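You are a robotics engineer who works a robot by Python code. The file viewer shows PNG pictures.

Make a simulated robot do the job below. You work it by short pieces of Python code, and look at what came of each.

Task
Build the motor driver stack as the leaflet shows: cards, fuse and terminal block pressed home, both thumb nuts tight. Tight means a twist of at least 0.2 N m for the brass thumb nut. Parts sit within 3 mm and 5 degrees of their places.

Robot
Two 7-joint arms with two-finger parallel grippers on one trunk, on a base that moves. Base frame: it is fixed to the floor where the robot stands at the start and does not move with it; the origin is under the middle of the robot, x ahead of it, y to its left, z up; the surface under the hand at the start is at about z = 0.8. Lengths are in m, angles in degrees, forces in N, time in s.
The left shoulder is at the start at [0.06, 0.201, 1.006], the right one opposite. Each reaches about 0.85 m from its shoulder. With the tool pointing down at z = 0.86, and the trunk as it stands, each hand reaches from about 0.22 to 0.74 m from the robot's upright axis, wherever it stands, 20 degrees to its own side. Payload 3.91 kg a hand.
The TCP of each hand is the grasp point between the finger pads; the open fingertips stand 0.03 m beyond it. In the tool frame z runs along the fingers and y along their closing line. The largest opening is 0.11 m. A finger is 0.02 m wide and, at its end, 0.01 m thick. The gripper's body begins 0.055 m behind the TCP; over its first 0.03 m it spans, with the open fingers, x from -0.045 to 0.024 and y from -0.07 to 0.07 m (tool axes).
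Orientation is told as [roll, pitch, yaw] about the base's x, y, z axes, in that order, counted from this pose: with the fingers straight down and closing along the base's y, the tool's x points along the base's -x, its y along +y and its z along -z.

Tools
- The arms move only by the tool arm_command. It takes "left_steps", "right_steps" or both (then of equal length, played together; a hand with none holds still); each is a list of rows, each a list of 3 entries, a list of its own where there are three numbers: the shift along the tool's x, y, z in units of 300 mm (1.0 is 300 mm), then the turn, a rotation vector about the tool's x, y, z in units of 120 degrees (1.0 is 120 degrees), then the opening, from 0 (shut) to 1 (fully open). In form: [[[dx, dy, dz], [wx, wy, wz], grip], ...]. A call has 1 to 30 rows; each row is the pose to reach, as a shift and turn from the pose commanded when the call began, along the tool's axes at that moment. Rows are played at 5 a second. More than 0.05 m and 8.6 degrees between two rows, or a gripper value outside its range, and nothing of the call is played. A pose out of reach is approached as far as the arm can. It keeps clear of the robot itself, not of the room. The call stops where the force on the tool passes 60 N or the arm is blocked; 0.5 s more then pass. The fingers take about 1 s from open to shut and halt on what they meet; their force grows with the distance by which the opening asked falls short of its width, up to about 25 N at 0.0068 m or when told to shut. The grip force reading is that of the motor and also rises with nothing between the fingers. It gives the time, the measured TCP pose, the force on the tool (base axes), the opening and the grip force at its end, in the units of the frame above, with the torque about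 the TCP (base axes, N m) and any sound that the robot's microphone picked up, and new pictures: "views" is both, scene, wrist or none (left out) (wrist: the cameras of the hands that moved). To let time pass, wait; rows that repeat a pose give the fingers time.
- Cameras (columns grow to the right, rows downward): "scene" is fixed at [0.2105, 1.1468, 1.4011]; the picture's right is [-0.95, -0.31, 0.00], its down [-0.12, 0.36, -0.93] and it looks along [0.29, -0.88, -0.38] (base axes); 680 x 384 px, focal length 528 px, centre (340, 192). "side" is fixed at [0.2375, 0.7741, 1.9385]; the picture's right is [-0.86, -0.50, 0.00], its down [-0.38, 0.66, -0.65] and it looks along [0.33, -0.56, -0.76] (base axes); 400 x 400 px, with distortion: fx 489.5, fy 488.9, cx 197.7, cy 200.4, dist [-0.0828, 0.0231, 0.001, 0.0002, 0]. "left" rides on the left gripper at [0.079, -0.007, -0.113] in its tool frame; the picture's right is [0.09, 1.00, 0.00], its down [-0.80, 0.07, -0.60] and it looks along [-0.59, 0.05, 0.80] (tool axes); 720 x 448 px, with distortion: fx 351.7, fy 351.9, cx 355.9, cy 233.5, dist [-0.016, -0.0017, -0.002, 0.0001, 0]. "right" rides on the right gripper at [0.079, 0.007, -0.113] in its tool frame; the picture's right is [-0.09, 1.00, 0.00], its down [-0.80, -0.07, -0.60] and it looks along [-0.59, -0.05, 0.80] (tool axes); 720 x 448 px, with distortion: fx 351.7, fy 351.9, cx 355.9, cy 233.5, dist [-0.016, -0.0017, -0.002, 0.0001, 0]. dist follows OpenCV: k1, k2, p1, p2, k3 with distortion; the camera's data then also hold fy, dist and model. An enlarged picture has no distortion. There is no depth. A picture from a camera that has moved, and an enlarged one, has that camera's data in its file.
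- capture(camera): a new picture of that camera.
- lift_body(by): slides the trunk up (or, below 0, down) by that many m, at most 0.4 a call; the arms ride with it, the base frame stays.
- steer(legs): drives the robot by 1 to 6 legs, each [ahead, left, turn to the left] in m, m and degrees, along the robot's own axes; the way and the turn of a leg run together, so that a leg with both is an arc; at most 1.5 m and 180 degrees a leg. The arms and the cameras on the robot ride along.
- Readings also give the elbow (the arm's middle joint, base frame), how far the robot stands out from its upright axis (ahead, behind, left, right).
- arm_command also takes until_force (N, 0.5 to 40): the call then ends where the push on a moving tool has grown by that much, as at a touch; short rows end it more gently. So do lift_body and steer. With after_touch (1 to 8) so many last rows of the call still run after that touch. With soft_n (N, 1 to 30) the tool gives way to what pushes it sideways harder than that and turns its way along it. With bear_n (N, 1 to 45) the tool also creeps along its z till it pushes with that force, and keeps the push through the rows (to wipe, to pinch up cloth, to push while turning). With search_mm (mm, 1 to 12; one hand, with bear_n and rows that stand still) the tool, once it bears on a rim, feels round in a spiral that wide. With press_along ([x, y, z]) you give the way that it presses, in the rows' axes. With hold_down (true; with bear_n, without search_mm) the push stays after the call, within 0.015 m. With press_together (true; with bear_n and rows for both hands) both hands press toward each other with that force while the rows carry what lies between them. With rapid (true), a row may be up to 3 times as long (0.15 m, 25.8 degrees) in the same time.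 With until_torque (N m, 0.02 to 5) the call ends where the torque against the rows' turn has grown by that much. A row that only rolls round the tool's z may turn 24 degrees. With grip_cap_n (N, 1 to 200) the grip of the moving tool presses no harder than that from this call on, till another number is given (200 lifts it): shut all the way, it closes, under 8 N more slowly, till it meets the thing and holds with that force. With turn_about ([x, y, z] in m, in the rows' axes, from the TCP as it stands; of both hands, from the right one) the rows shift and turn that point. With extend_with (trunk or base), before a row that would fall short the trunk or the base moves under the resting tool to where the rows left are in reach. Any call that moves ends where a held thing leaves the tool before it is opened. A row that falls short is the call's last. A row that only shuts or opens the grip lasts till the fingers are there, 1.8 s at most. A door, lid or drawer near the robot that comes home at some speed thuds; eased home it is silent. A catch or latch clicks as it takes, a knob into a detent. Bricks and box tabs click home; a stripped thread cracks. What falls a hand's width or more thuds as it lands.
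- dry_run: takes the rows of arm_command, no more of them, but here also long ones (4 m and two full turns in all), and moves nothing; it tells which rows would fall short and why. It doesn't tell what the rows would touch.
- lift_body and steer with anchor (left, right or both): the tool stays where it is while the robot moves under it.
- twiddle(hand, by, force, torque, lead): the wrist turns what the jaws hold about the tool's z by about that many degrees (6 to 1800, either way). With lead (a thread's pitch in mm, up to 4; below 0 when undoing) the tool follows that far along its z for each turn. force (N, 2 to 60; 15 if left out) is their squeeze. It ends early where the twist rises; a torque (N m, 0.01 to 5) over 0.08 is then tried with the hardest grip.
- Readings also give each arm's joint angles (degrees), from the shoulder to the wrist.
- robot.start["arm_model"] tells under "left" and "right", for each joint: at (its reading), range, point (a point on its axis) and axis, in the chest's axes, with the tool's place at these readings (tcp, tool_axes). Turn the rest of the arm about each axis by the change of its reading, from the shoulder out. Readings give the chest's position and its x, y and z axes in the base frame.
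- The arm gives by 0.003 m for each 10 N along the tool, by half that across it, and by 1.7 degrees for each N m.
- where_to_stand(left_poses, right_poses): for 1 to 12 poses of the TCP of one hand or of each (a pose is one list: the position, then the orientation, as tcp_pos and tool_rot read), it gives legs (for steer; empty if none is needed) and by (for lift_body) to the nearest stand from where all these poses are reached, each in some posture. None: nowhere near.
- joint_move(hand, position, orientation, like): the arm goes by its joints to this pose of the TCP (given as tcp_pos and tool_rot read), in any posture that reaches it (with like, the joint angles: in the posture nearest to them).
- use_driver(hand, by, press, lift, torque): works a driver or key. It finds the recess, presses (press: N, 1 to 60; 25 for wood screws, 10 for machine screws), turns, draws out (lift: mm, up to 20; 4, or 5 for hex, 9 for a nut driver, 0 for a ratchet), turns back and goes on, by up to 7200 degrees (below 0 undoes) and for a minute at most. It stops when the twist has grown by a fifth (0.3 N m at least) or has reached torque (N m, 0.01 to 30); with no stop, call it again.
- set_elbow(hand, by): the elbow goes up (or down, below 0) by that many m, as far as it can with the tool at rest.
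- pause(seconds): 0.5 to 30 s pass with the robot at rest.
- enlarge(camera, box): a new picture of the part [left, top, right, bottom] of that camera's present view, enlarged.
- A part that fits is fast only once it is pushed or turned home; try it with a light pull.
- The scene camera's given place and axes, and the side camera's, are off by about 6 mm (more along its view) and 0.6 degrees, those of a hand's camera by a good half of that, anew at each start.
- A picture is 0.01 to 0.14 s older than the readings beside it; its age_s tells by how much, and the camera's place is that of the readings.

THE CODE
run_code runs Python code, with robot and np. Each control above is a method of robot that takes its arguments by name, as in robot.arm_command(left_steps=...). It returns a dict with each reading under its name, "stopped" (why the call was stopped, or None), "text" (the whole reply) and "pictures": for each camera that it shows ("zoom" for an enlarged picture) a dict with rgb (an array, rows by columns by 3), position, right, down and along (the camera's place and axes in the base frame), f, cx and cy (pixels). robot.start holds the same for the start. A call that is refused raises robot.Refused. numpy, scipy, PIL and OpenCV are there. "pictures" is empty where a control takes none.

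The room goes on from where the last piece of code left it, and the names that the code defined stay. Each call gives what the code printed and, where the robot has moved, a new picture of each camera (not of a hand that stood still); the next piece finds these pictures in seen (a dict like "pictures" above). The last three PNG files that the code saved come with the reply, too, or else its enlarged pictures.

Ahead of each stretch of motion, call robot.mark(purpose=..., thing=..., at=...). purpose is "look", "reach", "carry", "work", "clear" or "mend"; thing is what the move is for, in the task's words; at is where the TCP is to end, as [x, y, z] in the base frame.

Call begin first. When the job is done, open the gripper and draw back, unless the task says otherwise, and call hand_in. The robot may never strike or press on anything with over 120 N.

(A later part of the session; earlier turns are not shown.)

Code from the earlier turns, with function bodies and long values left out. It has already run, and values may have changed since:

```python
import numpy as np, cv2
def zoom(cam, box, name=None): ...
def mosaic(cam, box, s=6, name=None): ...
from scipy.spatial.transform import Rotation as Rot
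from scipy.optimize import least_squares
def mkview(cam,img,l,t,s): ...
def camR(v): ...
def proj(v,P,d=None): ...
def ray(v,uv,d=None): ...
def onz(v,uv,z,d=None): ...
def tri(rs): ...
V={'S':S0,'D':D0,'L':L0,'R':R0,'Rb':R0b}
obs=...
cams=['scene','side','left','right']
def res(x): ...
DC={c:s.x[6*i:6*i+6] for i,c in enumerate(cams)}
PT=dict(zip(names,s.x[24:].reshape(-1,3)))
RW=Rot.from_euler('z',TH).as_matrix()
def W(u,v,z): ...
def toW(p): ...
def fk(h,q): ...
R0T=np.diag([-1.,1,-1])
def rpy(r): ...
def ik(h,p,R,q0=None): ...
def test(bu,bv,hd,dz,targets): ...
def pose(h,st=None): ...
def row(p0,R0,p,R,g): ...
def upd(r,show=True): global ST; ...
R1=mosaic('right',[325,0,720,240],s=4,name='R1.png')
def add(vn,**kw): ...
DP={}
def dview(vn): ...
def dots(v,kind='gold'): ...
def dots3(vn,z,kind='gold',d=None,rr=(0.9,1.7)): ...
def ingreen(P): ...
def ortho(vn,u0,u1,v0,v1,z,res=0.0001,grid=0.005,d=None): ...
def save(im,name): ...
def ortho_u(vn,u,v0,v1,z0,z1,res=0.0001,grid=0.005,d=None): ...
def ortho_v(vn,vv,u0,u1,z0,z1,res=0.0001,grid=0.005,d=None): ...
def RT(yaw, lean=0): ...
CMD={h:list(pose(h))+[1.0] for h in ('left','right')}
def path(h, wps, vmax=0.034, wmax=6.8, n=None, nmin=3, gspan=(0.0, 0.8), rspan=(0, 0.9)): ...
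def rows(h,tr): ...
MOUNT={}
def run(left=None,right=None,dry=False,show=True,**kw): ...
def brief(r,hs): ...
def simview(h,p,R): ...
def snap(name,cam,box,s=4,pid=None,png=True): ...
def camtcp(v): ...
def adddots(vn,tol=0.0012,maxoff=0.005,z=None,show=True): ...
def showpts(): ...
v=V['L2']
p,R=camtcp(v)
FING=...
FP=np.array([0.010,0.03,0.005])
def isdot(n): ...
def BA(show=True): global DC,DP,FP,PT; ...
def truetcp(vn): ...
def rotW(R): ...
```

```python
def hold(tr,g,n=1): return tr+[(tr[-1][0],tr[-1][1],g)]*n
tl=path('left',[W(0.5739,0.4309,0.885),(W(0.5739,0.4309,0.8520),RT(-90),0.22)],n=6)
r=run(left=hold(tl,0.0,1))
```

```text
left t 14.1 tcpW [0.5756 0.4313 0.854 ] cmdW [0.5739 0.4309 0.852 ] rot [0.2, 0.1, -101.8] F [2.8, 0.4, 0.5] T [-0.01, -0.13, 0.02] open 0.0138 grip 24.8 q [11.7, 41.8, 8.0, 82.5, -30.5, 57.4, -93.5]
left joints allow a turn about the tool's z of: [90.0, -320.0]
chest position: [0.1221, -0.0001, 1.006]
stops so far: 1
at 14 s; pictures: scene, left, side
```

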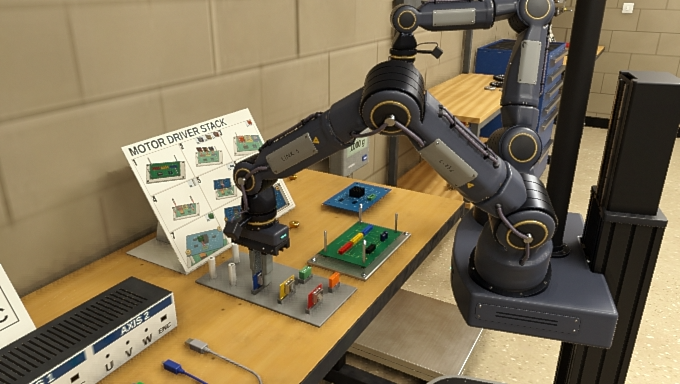

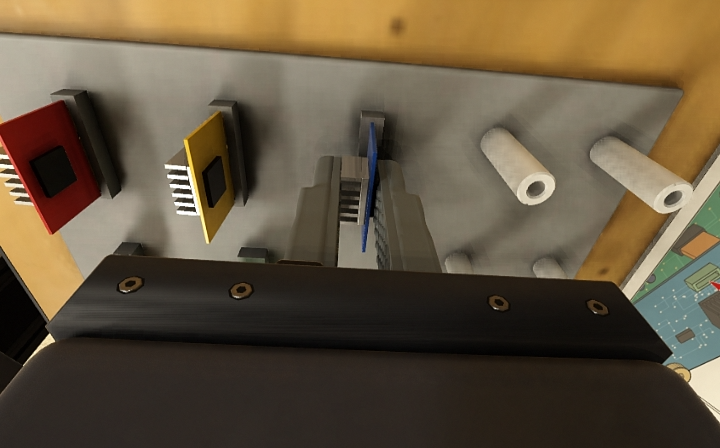

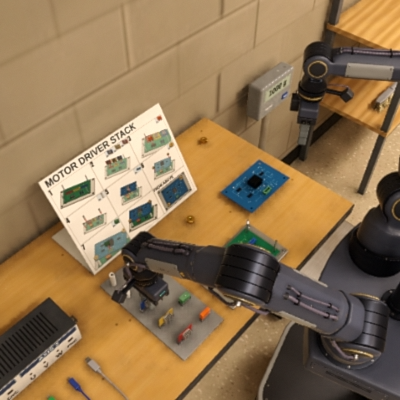

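```python
snap('L3','left',[300,95,420,260],s=6,png=True)
robot.mark(purpose="carry",thing="blue card",at=list(W(0.4937,0.1101,0.864)))
tl=path('left',[W(0.5742,0.4309,0.885),W(0.572,0.42,0.955),W(0.497,0.125,0.955),W(0.4937,0.1105,0.92),(W(0.4937,0.1105,0.882),RT(-90),0.0)],n=22)
r=run(left=tl)
```

```text
left t 19.1 tcpW [0.4923 0.1099 0.8838] cmdW [0.4937 0.1105 0.882 ] rot [0.0, 0.1, -101.8] F [0.2, 0.1, -0.2] T [0.01, -0.03, 0.0] open 0.0138 grip 24.7 q [-24.5, 40.1, 14.0, 105.7, -32.4, 52.4, -44.3]
left joints allow a turn about the tool's z of: [150.0, -290.0]
chest position: [0.1226, 0.0001, 1.0054]
stops so far: 1
at 19 s; pictures: scene, left, side, L3.png
```

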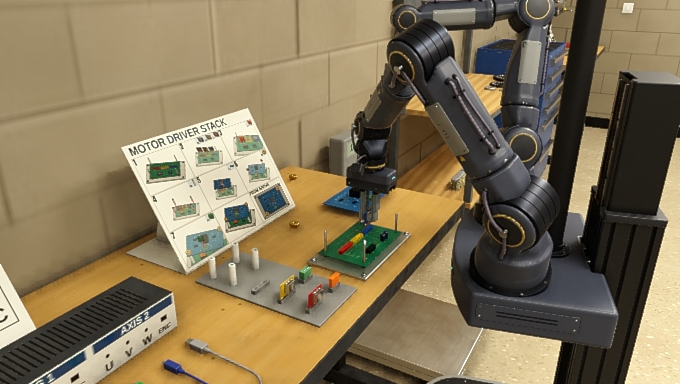

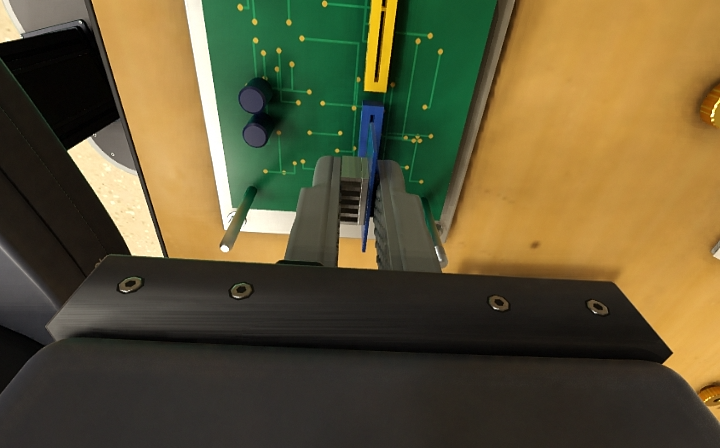

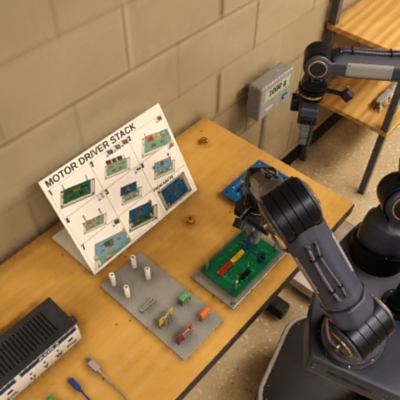

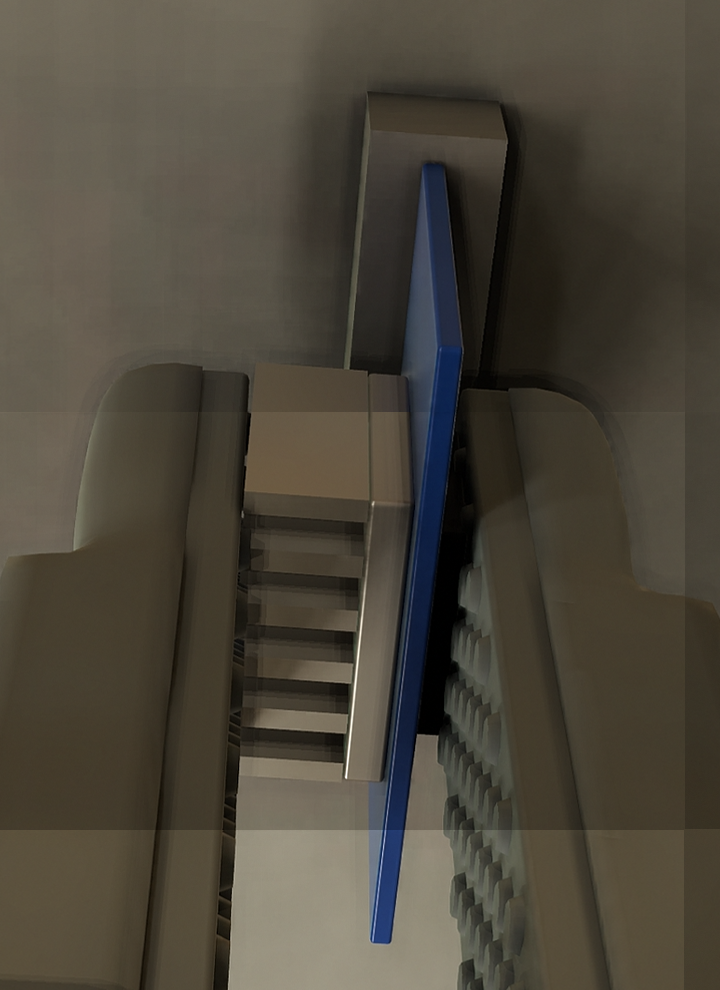

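```python
snap('L4w','left',[215,0,475,260],s=3,pid='L4',png=False)
snap('L4','left',[315,85,425,260],s=6,pid='L4')
snap('S4','scene',[335,205,400,255],s=6,pid='S')
snap('R4','right',[505,100,605,170],s=6,pid='R2')
adddots('L4w'); BA()
print(toW(camtcp(V['L4'])[0]),toW(truetcp('L4')[0]),rotW(truetcp('L4')[1]))
```

```text
L4w dots 29 of 31 offW mm [ 0.2622 -0.1666 -0.0004]
scene [-0.1567  0.3994  7.5006] [-0.0408  0.0394 -0.2109]
side [ 0.3569  2.133  -5.7177] [ 0.3244  0.1656 -0.2706]
left [-0.9733  3.0742  3.2806] [0.067  0.0909 0.6575]
right [ 3.7374 -0.2185  1.0562] [-0.1059  0.1296 -0.0933]
L0 [-0.3486 -0.144   0.4437] [ 0.0424  0.0282 -0.0169]
L1 [-0.0698  0.3818  0.7813] [-0.0672 -0.0416  0.0084]
L2 [-0.7714 -0.5439 -0.4868] [ 0.014  -0.0276  0.0526]
L4 [ 0.1243  0.4031 -0.3793] [0.0148 0.0132 0.0003]
R0 [-0.1914 -0.1856  0.2938] [-0.0128 -0.0034 -0.0968]
R1 [ 0.453   0.2633 -0.1825] [ 0.0302 -0.0115  0.0502]
R2 [-0.4464 -0.3887 -0.5629] [-0.014   0.0138  0.0127]
S 31 rms 0.66 [] | D 35 rms 0.77 [] | L 53 rms 0.37 [] | L1 66 rms 0.43 [('redTR', [-0.3, -3.0])] | R 58 rms 0.33 [] | R1 62 rms 0.46 [] | R2 61 rms 0.44 [] | R1b 17 rms 0.38 [] | L2 9 rms 0.35 [] | Rb 6 rms 0.52 [] | L4w 29 rms 0.07 [] | 
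dots z 0.8197766379993138 finger [0.0108 0.0297 0.0044] [[-0.2, -0.8], [1.2, -0.2], [0.1, -0.3], [0.8, 1.1], [0.3, 1.8], [-1.3, -0.6], [0.4, -0.2], [-0.3, 0.4], [0.4, -0.2]]
[0.4923 0.1085 0.8828] [0.4924 0.1084 0.8833] [  0.0072   0.038  -90.0751]
at 19 s; pictures: L4.png, S4.png, R4.png
```

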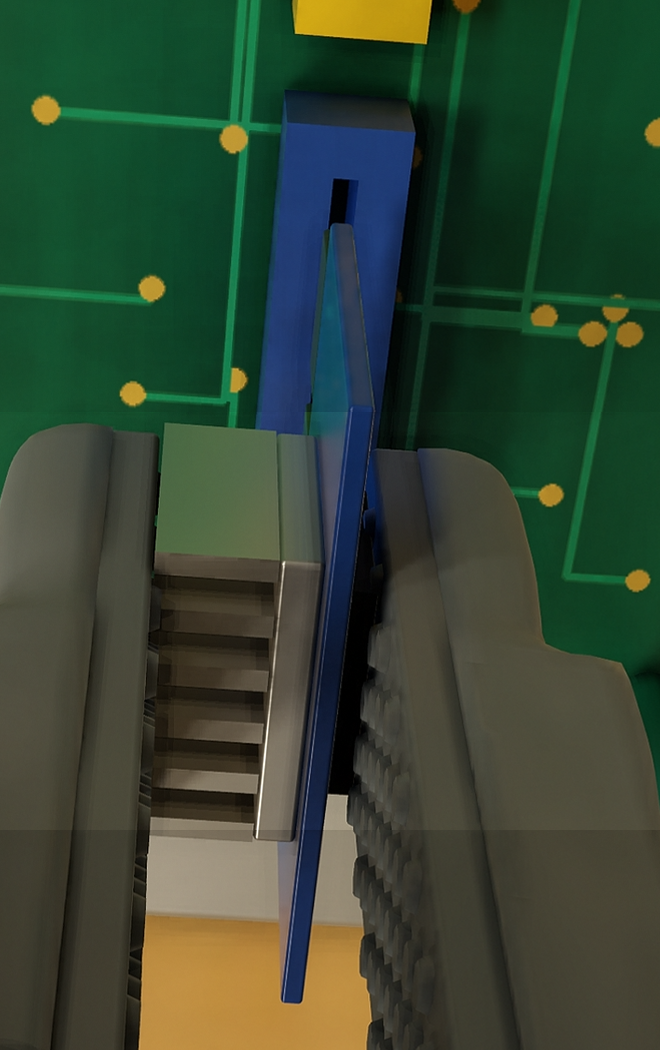

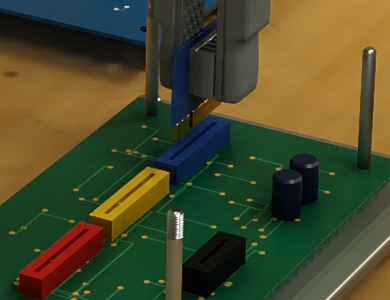

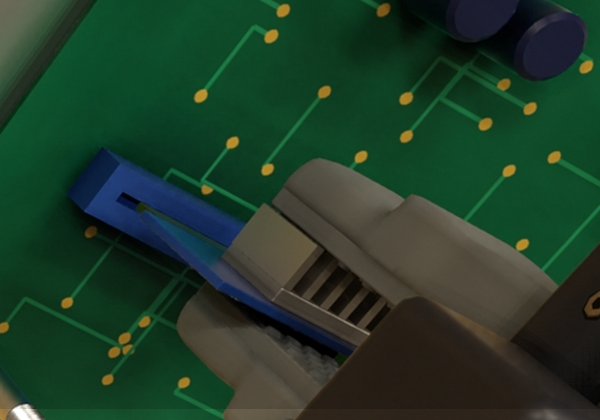

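```python
def fitpose(model,ob,c0,rot_sig=3.0,show=True):
    # model points in work axes about the part's origin; ob: list of (view,name,uv,sigma)
    def f(x):
        R=Rot.from_rotvec(np.radians(x[3:])).as_matrix(); r=[]
        for vn,n,uv,sg in ob: r+=list((proj(V[vn],RW@(x[:3]/1000+R@np.array(model[n])),dview(vn))-uv)/sg)
        return np.r_[r,x[3:]/rot_sig]
    s=least_squares(f,np.r_[np.array(c0)*1000,0,0,0])
    C=np.linalg.inv(s.jac.T@s.jac)
    if show: print('pose',s.x.round(2),'sd',np.sqrt(np.diag(C)).round(2),'res',s.fun[:-3].round(1))
    return s.x[:3]/1000,s.x[3:]
# card: origin at the middle of the body's lower edge
CARD={'tn':(0,0.023,0.030),'tf':(0,-0.023,0.030),'bn':(0,0.023,0),'bf':(0,-0.023,0)}
c,a=fitpose(CARD,[('L4','tn',(362,405),1),('L4','tf',(292,1002),1),('L4','bn',(342,224),1),('R4','tf',(222,288),2),('R4','bf',(141,208),2),('S4','tn',(174,53),2),('S4','bn',(173,121),2)],[0.497,0.11,0.848])
c2,a2=fitpose(CARD,[('L4','tn',(362,405),1),('L4','tf',(292,1002),1),('L4','bn',(342,224),1)],[0.497,0.11,0.848])
cc,w=ray(V['S4'],(176,141),dview('S4')); cc=toW(cc); w=toW(w); print('tab corner',cc+w*(c[1]+0.02-cc[1])/w[1])
print('slot end',toW(tri([ray(V['L4'],(287,122),dview('L4')),ray(R1,(378,308),dview('R1'))])))
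for uv in [(333,179),(358,180),(286,122),(415,131)]: print(toW(onz(V['L4'],uv,0.8287,dview('L4'))))
save(np.vstack([ortho(k,0.488,0.508,0.08,0.245,0.8287) for k in ['L1','R1','R2','L4w']]),'o1.png')
```

```text
pose [496.62 110.1  847.61   0.71  -0.02  -0.18] sd [0.08 0.11 0.17 0.15 0.17 0.11] res [ 0.7 -0.1 -1.1 -2.8 -1.1  2.8 -2.4  0.3  3.4  7.4 -0.1 -1.6 -0.6 -1.4]
pose [496.67 110.65 848.55   0.94  -0.24   0.02] sd [0.09 0.15 0.24 0.16 0.18 0.12] res [ 0. -0. -0.  0. -0.  0.]
tab corner [0.4961 0.1301 0.8366]
slot end [0.4943 0.1346 0.8304]
[0.4972 0.1304 0.8287]
[0.4992 0.1304 0.8287]
[0.4931 0.1345 0.8287]
[0.5032 0.1345 0.8287]
at 19 s; pictures: o1.png
```

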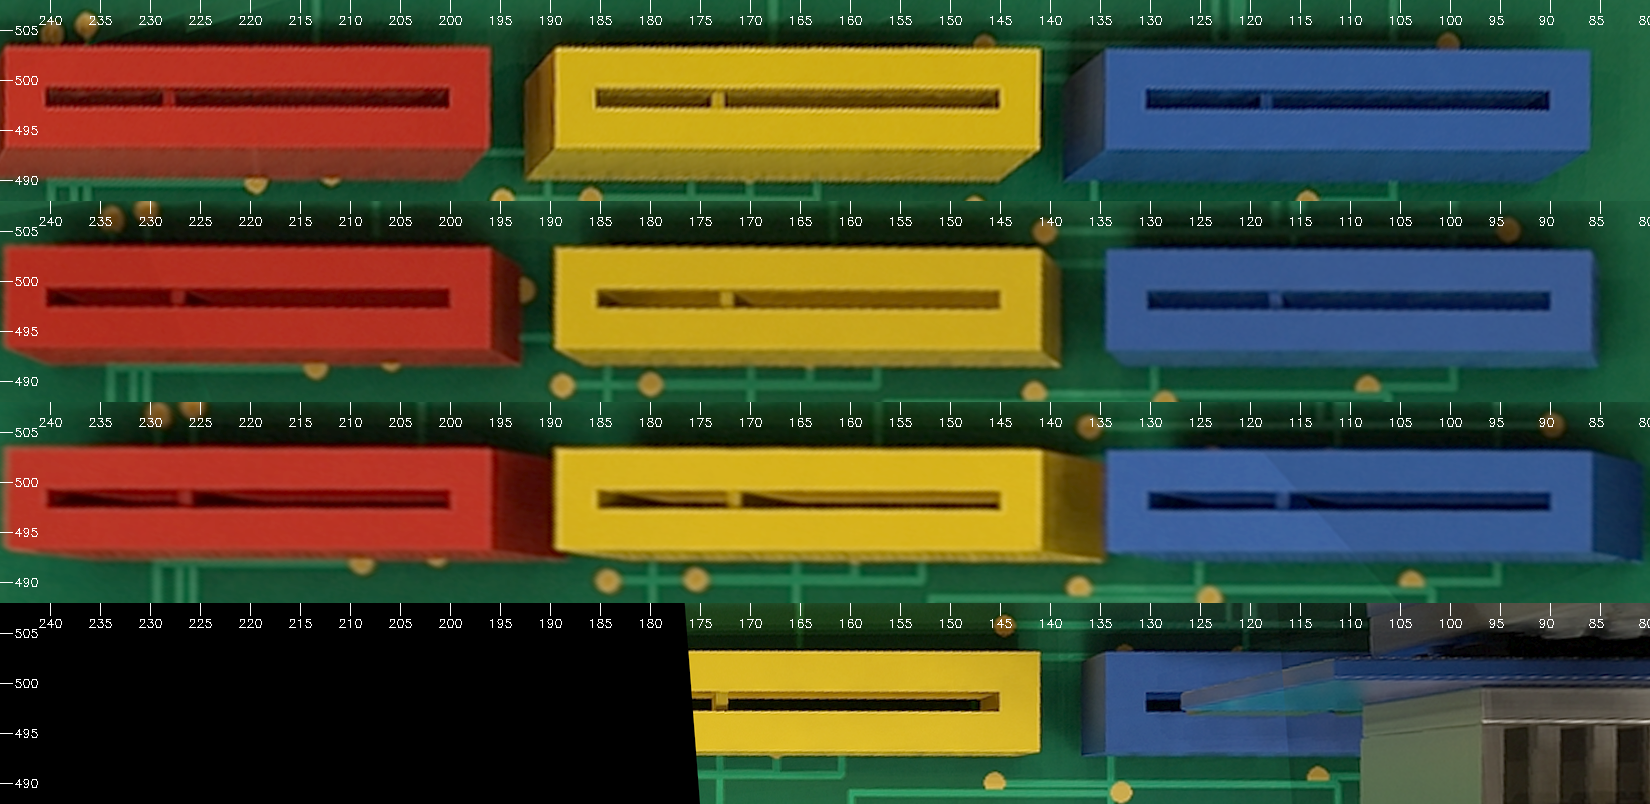

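```python
def overlay(vn,polys,box,k=3,gamma=0.6):
    v=V[vn]; l,t,r_,b=box
    im=cv2.resize(v['rgb'][t:b,l:r_],None,fx=k,fy=k,interpolation=cv2.INTER_CUBIC)
    im=np.ascontiguousarray((255*(im/255.)**gamma).astype(np.uint8))
    for P in polys:
        uv=(proj(v,np.atleast_2d(P)@RW.T,dview(vn))-[l,t]+0.5)*k-0.5
        for q in uv: cv2.circle(im,tuple(int(round(a*4)) for a in q),8,(255,0,255),-1,cv2.LINE_AA,2)
    return im
def hcat(ims):
    H=max(i.shape[0] for i in ims); return np.hstack([np.pad(i,((0,H-i.shape[0]),(0,4),(0,0))) for i in ims])
def cardpts(c,a,hw=0.023,h=0.030,tab=0.009):
    R=Rot.from_rotvec(np.radians(a)).as_matrix()
    return np.array([c+R@np.array(p) for p in [(0,hw,h),(0,-hw,h),(0,hw,0),(0,-hw,0),(0,0.02,-tab),(0,-0.02,-tab)]])
c,a=fitpose(CARD,[('L4','tn',(362,405),1),('L4','tf',(292,1002),1),('L4','bn',(342,224),1),('R4','tf',(222,288),2),('S4','tn',(174,53),2),('S4','bn',(173,121),2)],[0.497,0.11,0.848])
P=cardpts(c,a)
save(hcat([overlay('R4',[P],(100,170,270,320),k=5),overlay('S4',[P],(150,10,260,170),k=5),overlay('L4',[P],(290,160,400,430),k=3)]),'o1.png')
```

```text
pose [496.67 110.51 848.3    0.87  -0.23  -0.02] sd [0.08 0.13 0.19 0.16 0.18 0.11] res [-0.  -0.2 -0.4 -0.8 -0.2  0.7 -0.9  1.5 -0.1 -2.3 -0.8 -2. ]
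at 19 s; pictures: o1.png
```

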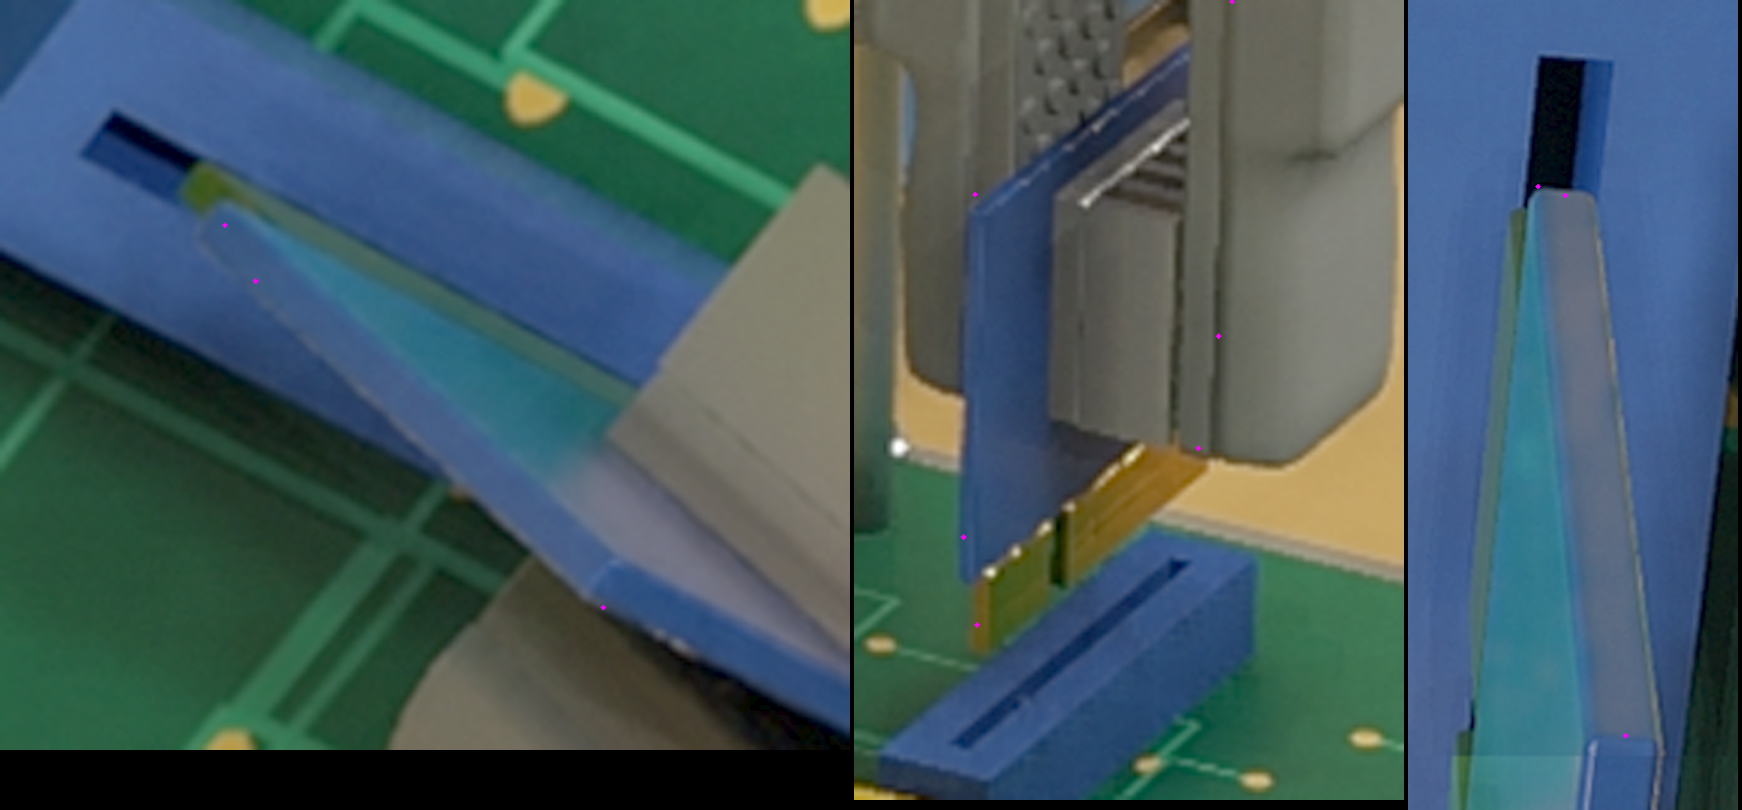

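```python
print(proj(V['S4'],W(0.4982,0.1304,0.8287),dview('S4')),proj(V['S4'],W(0.4982,0.090,0.8287),dview('S4')))
print(proj(V['R4'],W(0.4982,0.090,0.8287),dview('R4')),(100+97/5-.4,170+134/5-.4))
ob=[('L4','tn',(362,405),1),('L4','tf',(292,1002),1),('L4','bn',(342,223),1),('L4','an',(324.5,229.5),1),('R4','tf',(220.2,285.6),1),('R4','bf',(142.2,213.6),1),('R4','af',(138,205.6),1),('S4','tn',(174,52),1.5),('S4','bn',(172.2,125.6),1.5),('S4','an0',(175,140),1.5)]
def cm(hw,h,tw,tl): return {'tn':(0,hw,h),'tf':(0,-hw,h),'bn':(0,hw,0),'bf':(0,-hw,0),'an':(-0.0008,tw,-tl),'an0':(0,tw,-tl),'af':(0,-tw,-tl)}
def f(x):
    m=cm(*x[6:]/1000); R=Rot.from_rotvec(np.radians(x[3:6])).as_matrix(); r=[]
    for vn,n,uv,sg in ob: r+=list((proj(V[vn],RW@(x[:3]/1000+R@np.array(m[n])),dview(vn))-uv)/sg)
    return np.r_[r,x[3:6]/3]
s=least_squares(f,[497,110,847,0,0,0,23,32,20,8]); print(s.x.round(2),np.sqrt(np.diag(np.linalg.inv(s.jac.T@s.jac))).round(2),s.fun.round(1))
```

```text
[170.5352 157.7821] [215.1588 120.2726]
[114.4301 199.812 ] (119.0, 196.4)
[496.74 109.41 844.66  -0.36  -0.31  -0.6   22.85  32.82  19.66   7.82] [0.05 0.08 0.25 0.16 0.11 0.09 0.06 0.27 0.25 0.66] [ 1.8  0.3 -3.8 -0.8 -0.4 -0.3 -2.2 -0.1 -1.2  2.8 -2.1  2.6 -1.6  2.1 -0.2 -0.8 -0.2 -0.5  0.1 -0.5 -0.1 -0.1 -0.2]
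at 19 s; pictures: none, as the robot has not moved
```

```python
def locate(vn,extra=(),show=True,kind='gold'):
    v=V[vn]; gs=[k for k in PT if isdot(k)]; G=np.array([PT[k] for k in gs]); DP[v['pid']]=np.zeros(6)
    ds=[t for t in dots3(vn,G[:,2].mean()) if ingreen(t[1])]
    D=np.array([t[1] for t in ds]); best=(0,0)
    for i in range(len(D)):
        for j in np.nonzero(np.linalg.norm(G-D[i],axis=1)<0.005)[0]:
            off=G[j]-D[i]; c=(np.linalg.norm((D+off)[:,None]-G[None],axis=2).min(1)<0.0008).sum()
            if c>best[0]: best=(c,off)
    P=[];U=[]
    if len(D):
        dist=np.linalg.norm((D+best[1])[:,None]-G[None],axis=2)
        for i in range(len(D)):
            j=dist[i].argmin()
            if dist[i,j]<0.0008: P.append(G[j]);U.append(ds[i][0])
    for p_,uv in extra: P.append(p_);U.append(uv)
    P=np.array(P);U=np.array(U); dc=DC[v['cam']]
    f=lambda d: np.r_[((proj(v,P,dc+d)-U)/0.4).ravel(),d[:3]/0.0007,d[3:]/np.radians(0.1)]
    s=least_squares(f,np.zeros(6),x_scale=1e-3,loss='soft_l1',f_scale=2); DP[v['pid']]=s.x
    if show: print(vn,len(P),'pts rms',np.sqrt(np.mean((s.fun[:-6]*0.4)**2)).round(2),'dp',(s.x[:3]*1000).round(2),np.degrees(s.x[3:]).round(2))
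snap('R4w','right',[470,60,660,220],s=4,pid='R4',png=False); V['R4']['pid']='R4'
locate('R4w')
print(proj(V['R4'],W(0.4982,0.090,0.8287),dview('R4')),(119,196.4))
V['S4']['cx']+=0.4; V['S4']['cy']+=1.3
s=least_squares(f,[497,110,847,0,0,0,23,32,20,8]); print(s.x.round(2),np.sqrt(np.diag(np.linalg.inv(s.jac.T@s.jac))).round(2),s.fun.round(1))
```

```text
R4w 23 pts rms 0.1 dp [-0.58  0.   -0.14] [-0.05 -0.01 -0.04]
[118.0242 196.5118] (119, 196.4)
[496.95 109.32 844.65  -0.31  -0.51  -0.17  22.92  32.67  19.86   7.54] [0.05 0.08 0.25 0.16 0.11 0.09 0.06 0.27 0.26 0.67] [ 0.4  0.1 -0.5 -0.   0.2  0.1 -0.7 -0.2  0.1 -0.1 -0.7  0.7 -0.   0.5  0.3  0.2  0.   0.3  0.2 -0.  -0.1 -0.2 -0.1]
at 19 s; pictures: 157_zoom.png, 158_zoom.png, 159_zoom.png
```

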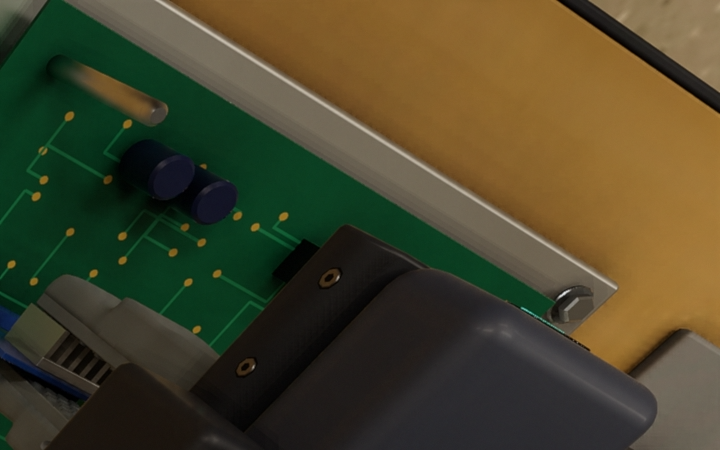

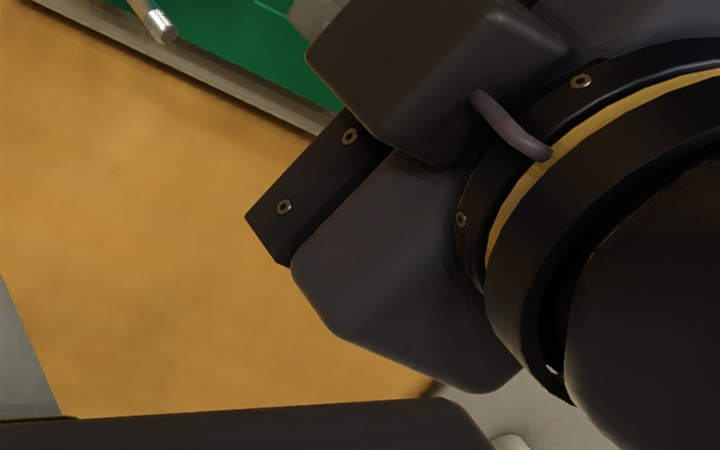

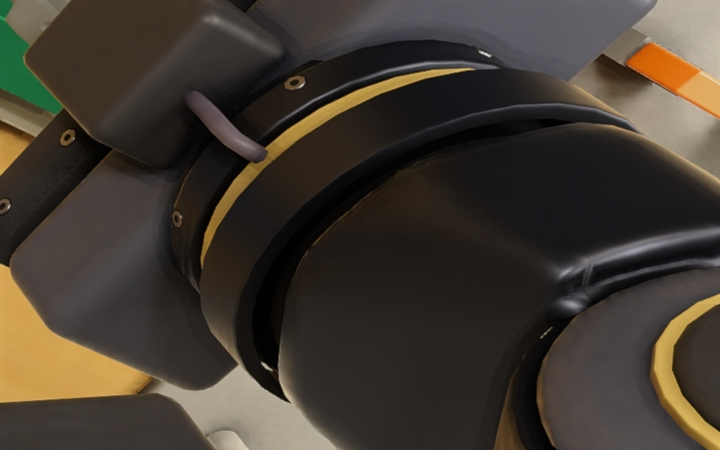

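```python
CARD=cm(0.0229,0.0327,0.0199,0.0075)
def shifted(h,dW,rot=(0,0,0),about=None):
    # new commanded pose: the point 'about' (work frame) shifts by dW and the tool turns by rot (deg, work axes) round it
    p,R,g=CMD[h]; Q=RW@Rot.from_rotvec(np.radians(rot)).as_matrix()@RW.T
    a=p if about is None else RW@np.array(about)
    return (a+Q@(p-a)+RW@np.array(dW),Q@R,g)
def off_from_true(h,vn): return toW(CMD[h][0]-truetcp(vn)[0])
tabc=np.array([0.49702,0.10928,0.8371])
e=shifted('left',[0.00118,0.00092,-0.0072],(0.31,0.45,0.17),tabc+off_from_true('left','L4'))
r=run(left=path('left',[e],n=3))
snap('L5w','left',[215,0,475,200],s=3,pid='L5',png=False); locate('L5w')
snap('L5','left',[315,85,425,260],s=6,pid='L5')
snap('R5w','right',[470,60,640,220],s=4,pid='R5',png=False); locate('R5w')
snap('R5','right',[505,100,605,170],s=6,pid='R5',png=False)
snap('S5','scene',[335,205,400,255],s=6,pid='S',png=False)
save(hcat([overlay('R5',[],(90,150,270,320),k=4),overlay('S5',[],(140,30,260,190),k=4)]),'o1.png')
print(toW(truetcp('L5')[0])-toW(truetcp('L4')[0]),rotW(truetcp('L5')[1]))
```

```text
left t 20.1 tcpW [0.493  0.1106 0.8758] cmdW [0.4952 0.1112 0.8748] rot [-0.3, 0.5, -101.7] F [0.5, -0.2, 0.0] T [-0.03, 0.01, 0.02] open 0.0138 grip 25.4 q [-24.7, 41.3, 13.5, 105.5, -33.0, 52.0, -44.0]
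left joints allow a turn about the tool's z of: [150.0, -290.0]
chest position: [0.1227, -0.0, 1.0054]
stops so far: 1
L5w 27 pts rms 0.08 dp [ 0.61 -0.64  0.6 ] [-0.    0.02  0.1 ]
R5w 22 pts rms 0.09 dp [-0.53  0.03 -0.02] [-0.04 -0.03 -0.03]
[ 0.0013  0.0005 -0.0075] [ -0.3106   0.5874 -90.0531]
at 20 s; pictures: scene, left, side, L5.png, o1.png
```

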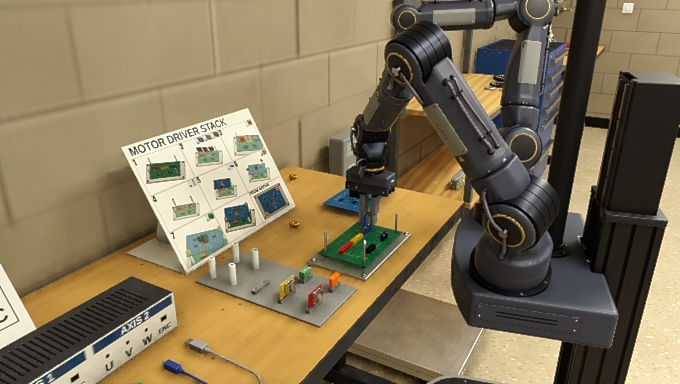

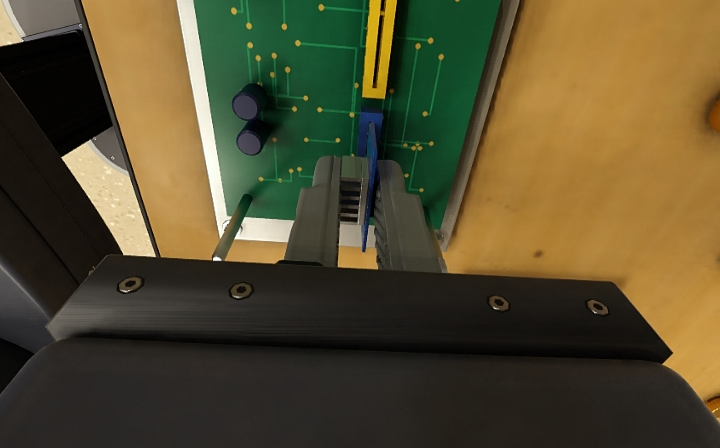

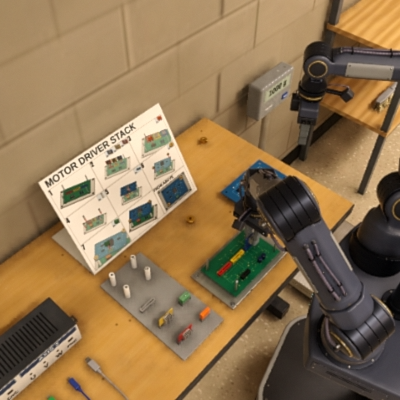

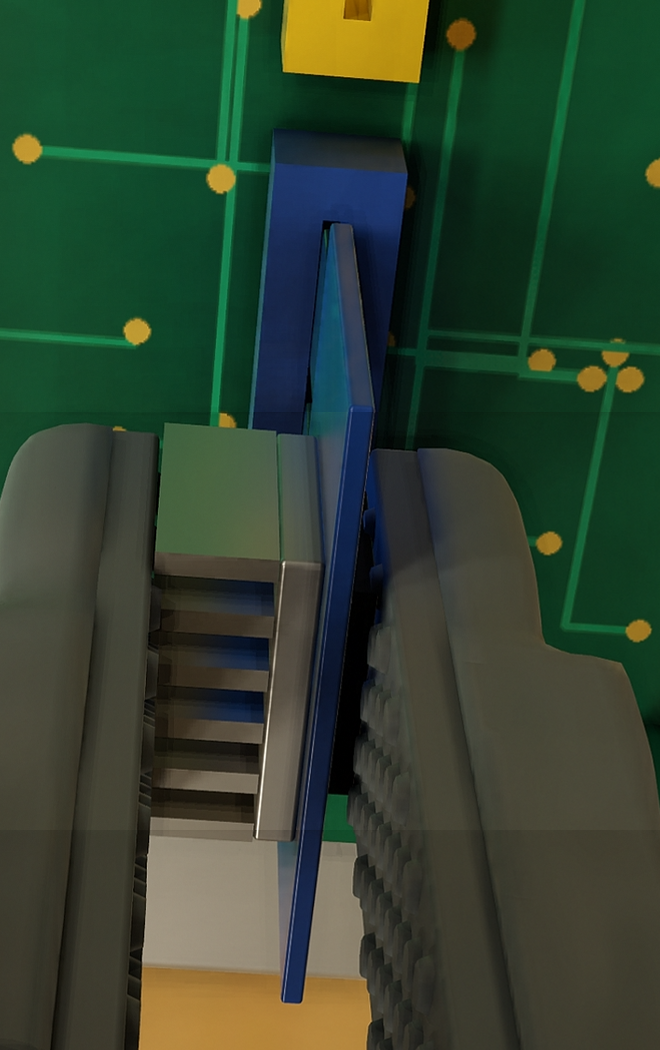

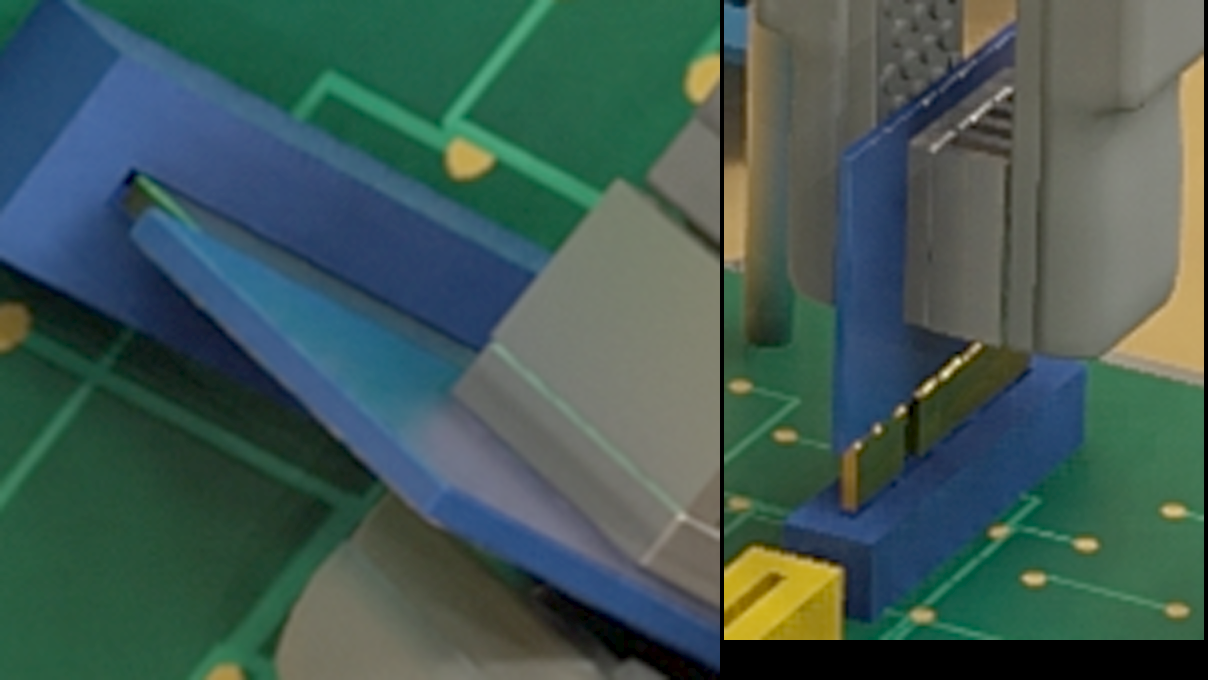

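```python
def campose(vn):
    v=V[vn]; d=dview(vn); R=camR(v); return v['position']+R@d[:3], R@Rot.from_rotvec(d[3:]).as_matrix()
def carry(PW,a,b):
    ca,Ra=campose(a); cb,Rb=campose(b)
    return toW((np.asarray(PW)@RW.T-ca)@Ra@Rb.T+cb)
Rc=Rot.from_rotvec(np.radians([-0.31,-0.51,-0.17])).as_matrix(); c=np.array([0.49695,0.10932,0.84465])
print(carry([c+Rc@np.array(CARD[k]) for k in ('an0','af')],'L4','L5')*1000)
```

```text
[[498.0933 130.0837 829.7235]
 [497.9908  90.2842 829.557 ]]
at 20 s; pictures: none, as the robot has not moved
```

```python
robot.mark(purpose="work",thing="blue card",at=list(W(0.4937,0.1101,0.867)))
def lin(h,e,n):
    p0,R0,g0=CMD[h]; rv=Rot.from_matrix(R0.T@e[1]).as_rotvec()
    return [(p0+(e[0]-p0)*i/n,R0@Rot.from_rotvec(rv*i/n).as_matrix(),e[2]) for i in range(1,n+1)]
tl=[shifted('left',[0.00015,0,-z]) for z in (0.0005,0.002,0.004,0.006,0.008,0.010)]
r=run(left=tl,until_force=10,views='wrist')
snap('L6w','left',[215,0,475,200],s=3,pid='L6',png=False); locate('L6w')
snap('S6','scene',[335,205,400,255],s=6,pid='S',png=False)
save(overlay('S6',[],(140,30,260,190),k=4),'o1.png')
print(carry([c+Rc@np.array(CARD[k]) for k in ('an0','af')],'L4','L6w')*1000)
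```

```text
left t 21.7 tcpW [0.4927 0.1109 0.8687] cmdW [0.4954 0.1112 0.8648] rot [-0.4, 0.3, -101.8] F [-2.2, -0.5, 4.1] T [-0.04, 0.06, 0.0] open 0.0138 grip 24.8 q [-24.3, 42.2, 13.1, 105.7, -33.4, 50.7, -43.9]
left joints allow a turn about the tool's z of: [150.0, -290.0]
chest position: [0.1222, -0.0, 1.0055]
heard: snap
stops so far: 1
L6w 27 pts rms 0.09 dp [-0.39 -0.46  0.01] [ 0.06 -0.04 -0.03]
[[498.3446 130.2292 821.6773]
 [498.1999  90.4295 821.6972]]
at 22 s; pictures: scene, left, side, o1.png
```

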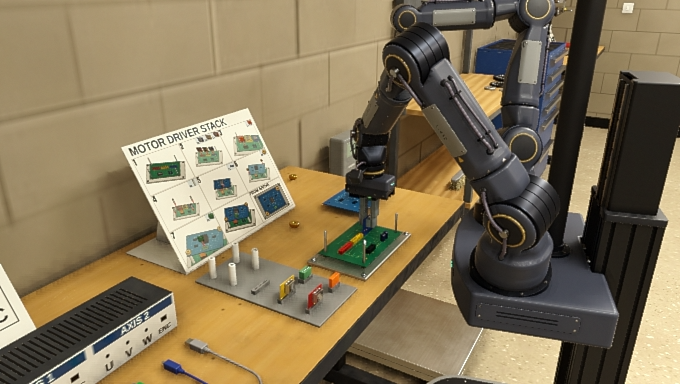

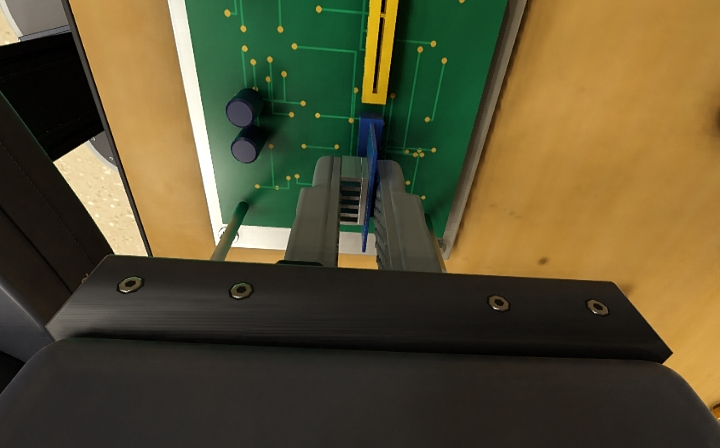

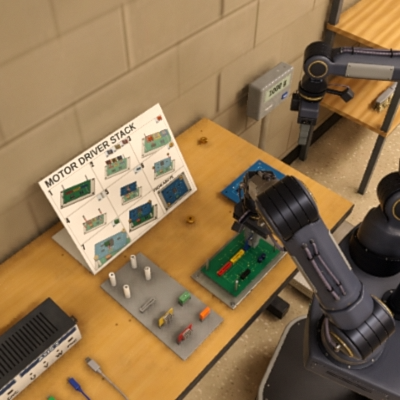

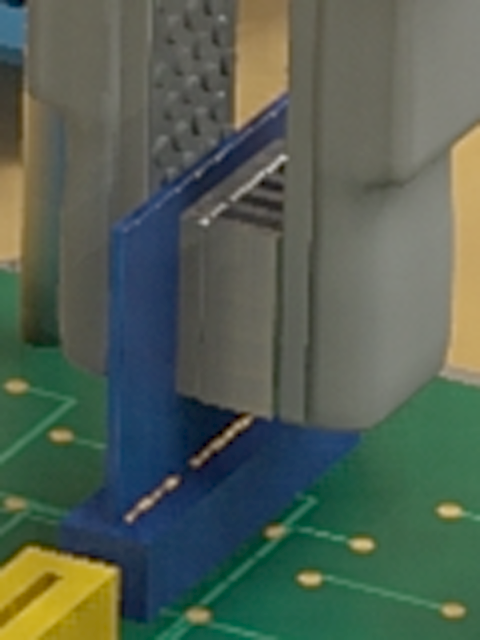

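```python
e=shifted('left',[-0.0002,0,-0.003])
r=run(left=[e,e,e],views='none')
print(toW(camtcp(robot.capture(camera='left')['pictures']['left']|{'cam':'left'})[0]))
e=shifted('left',[0,0,0.0060])
r=run(left=[e,e,e],views='none')
snap('L7w','left',[215,0,475,200],s=3,pid='L7',png=False); locate('L7w')
snap('S7','scene',[335,205,400,255],s=6,pid='S',png=False)
save(hcat([overlay('S6',[],(140,30,260,190),k=4),overlay('S7',[],(140,30,260,190),k=4)]),'o1.png')
print(carry([c+Rc@np.array(CARD[k]) for k in ('an0','af')],'L4','L7w')*1000)
```

```text
left t 22.4 tcpW [0.4926 0.1108 0.8686] cmdW [0.4952 0.1112 0.8618] rot [-0.3, 0.4, -101.8] F [-3.4, 0.4, 12.0] T [-0.05, 0.1, -0.03] open 0.0138 grip 25.2 q [-24.4, 42.3, 13.1, 105.7, -33.5, 50.6, -43.9]
left_mean force: [-4.12, 0.4, 12.92]
right_mean force: [-0.25, -0.06, -0.05]
left joints allow a turn about the tool's z of: [150.0, -290.0]
chest position: [0.1208, -0.0006, 1.0056]
stops so far: 1
[0.4944 0.1087 0.8681]
left t 23.1 tcpW [0.4927 0.1109 0.8687] cmdW [0.4952 0.1112 0.8678] rot [-0.3, 0.4, -101.7] F [-3.4, 0.2, -3.0] T [-0.11, 0.04, 0.0] open 0.0138 grip 25.0 q [-24.4, 42.2, 13.1, 105.7, -33.5, 50.7, -43.9]
left_mean force: [-3.21, 0.46, -1.9]
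right_mean force: [-0.21, -0.12, 0.17]
left joints allow a turn about the tool's z of: [150.0, -290.0]
chest position: [0.1227, -0.0003, 1.0052]
stops so far: 1
L7w 27 pts rms 0.09 dp [-0.4  -0.53  0.04] [ 0.04 -0.04 -0.02]
[[498.381  130.2597 821.6806]
 [498.2236  90.46   821.6776]]
at 23 s; pictures: scene, side, o1.png
```

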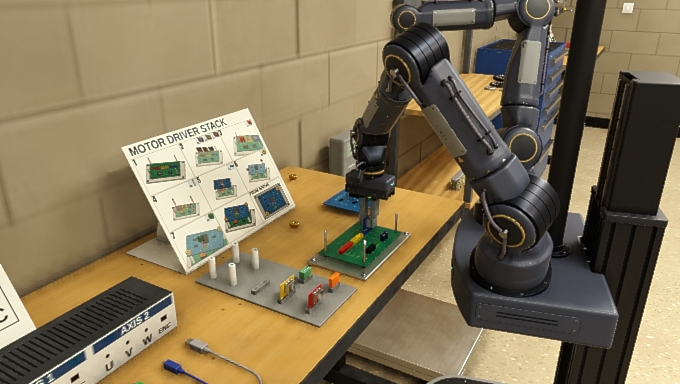

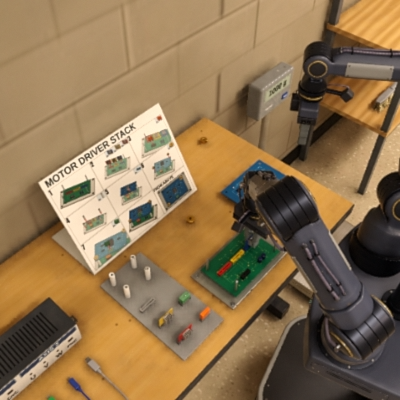

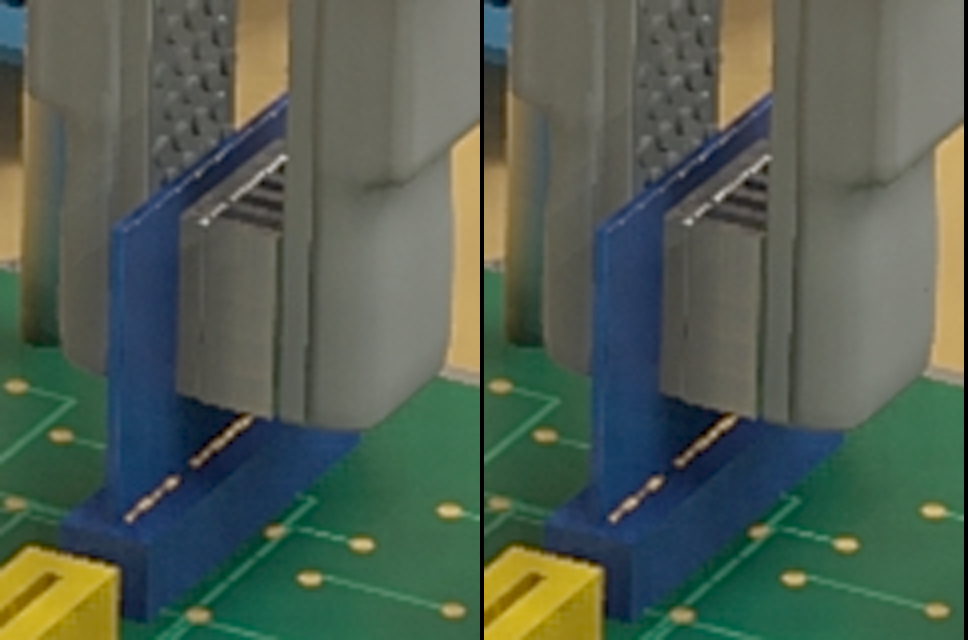

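```python
def here(h,g): return (CMD[h][0].copy(),CMD[h][1].copy(),g)
def wp(h,dz): return CMD[h][0]+[0,0,dz]
def release(h,g,thing,up=None):
    robot.mark(purpose="clear",thing=thing,at=list(CMD[h][0]))
    return run(**{h:[here(h,g)]},views='none',show=False)
release('left',0.26,'blue card')
g=W(0.5092,0.4309,0.852)
robot.mark(purpose="reach",thing="yellow card",at=list(g))
tl=path('left',[wp('left',0.04),wp('left',0.075)+W(0,0.01,0),g+W(0,-0.01,0.09),g+[0,0,0.045],(g,RT(-90),0.26)],n=21)
r=run(left=hold(tl,0.0,1))
```

```text
left t 29.3 tcpW [0.5101 0.4317 0.8537] cmdW [0.5092 0.4309 0.852 ] rot [0.4, 0.0, -101.7] F [3.0, -0.3, 0.4] T [-0.03, -0.14, 0.02] open 0.0136 grip 24.6 q [14.4, 33.0, 6.2, 97.1, -30.5, 50.3, -94.1]
left joints allow a turn about the tool's z of: [90.0, -340.0]
chest position: [0.1244, 0.0006, 1.0052]
stops so far: 1
at 29 s; pictures: scene, left, side
```

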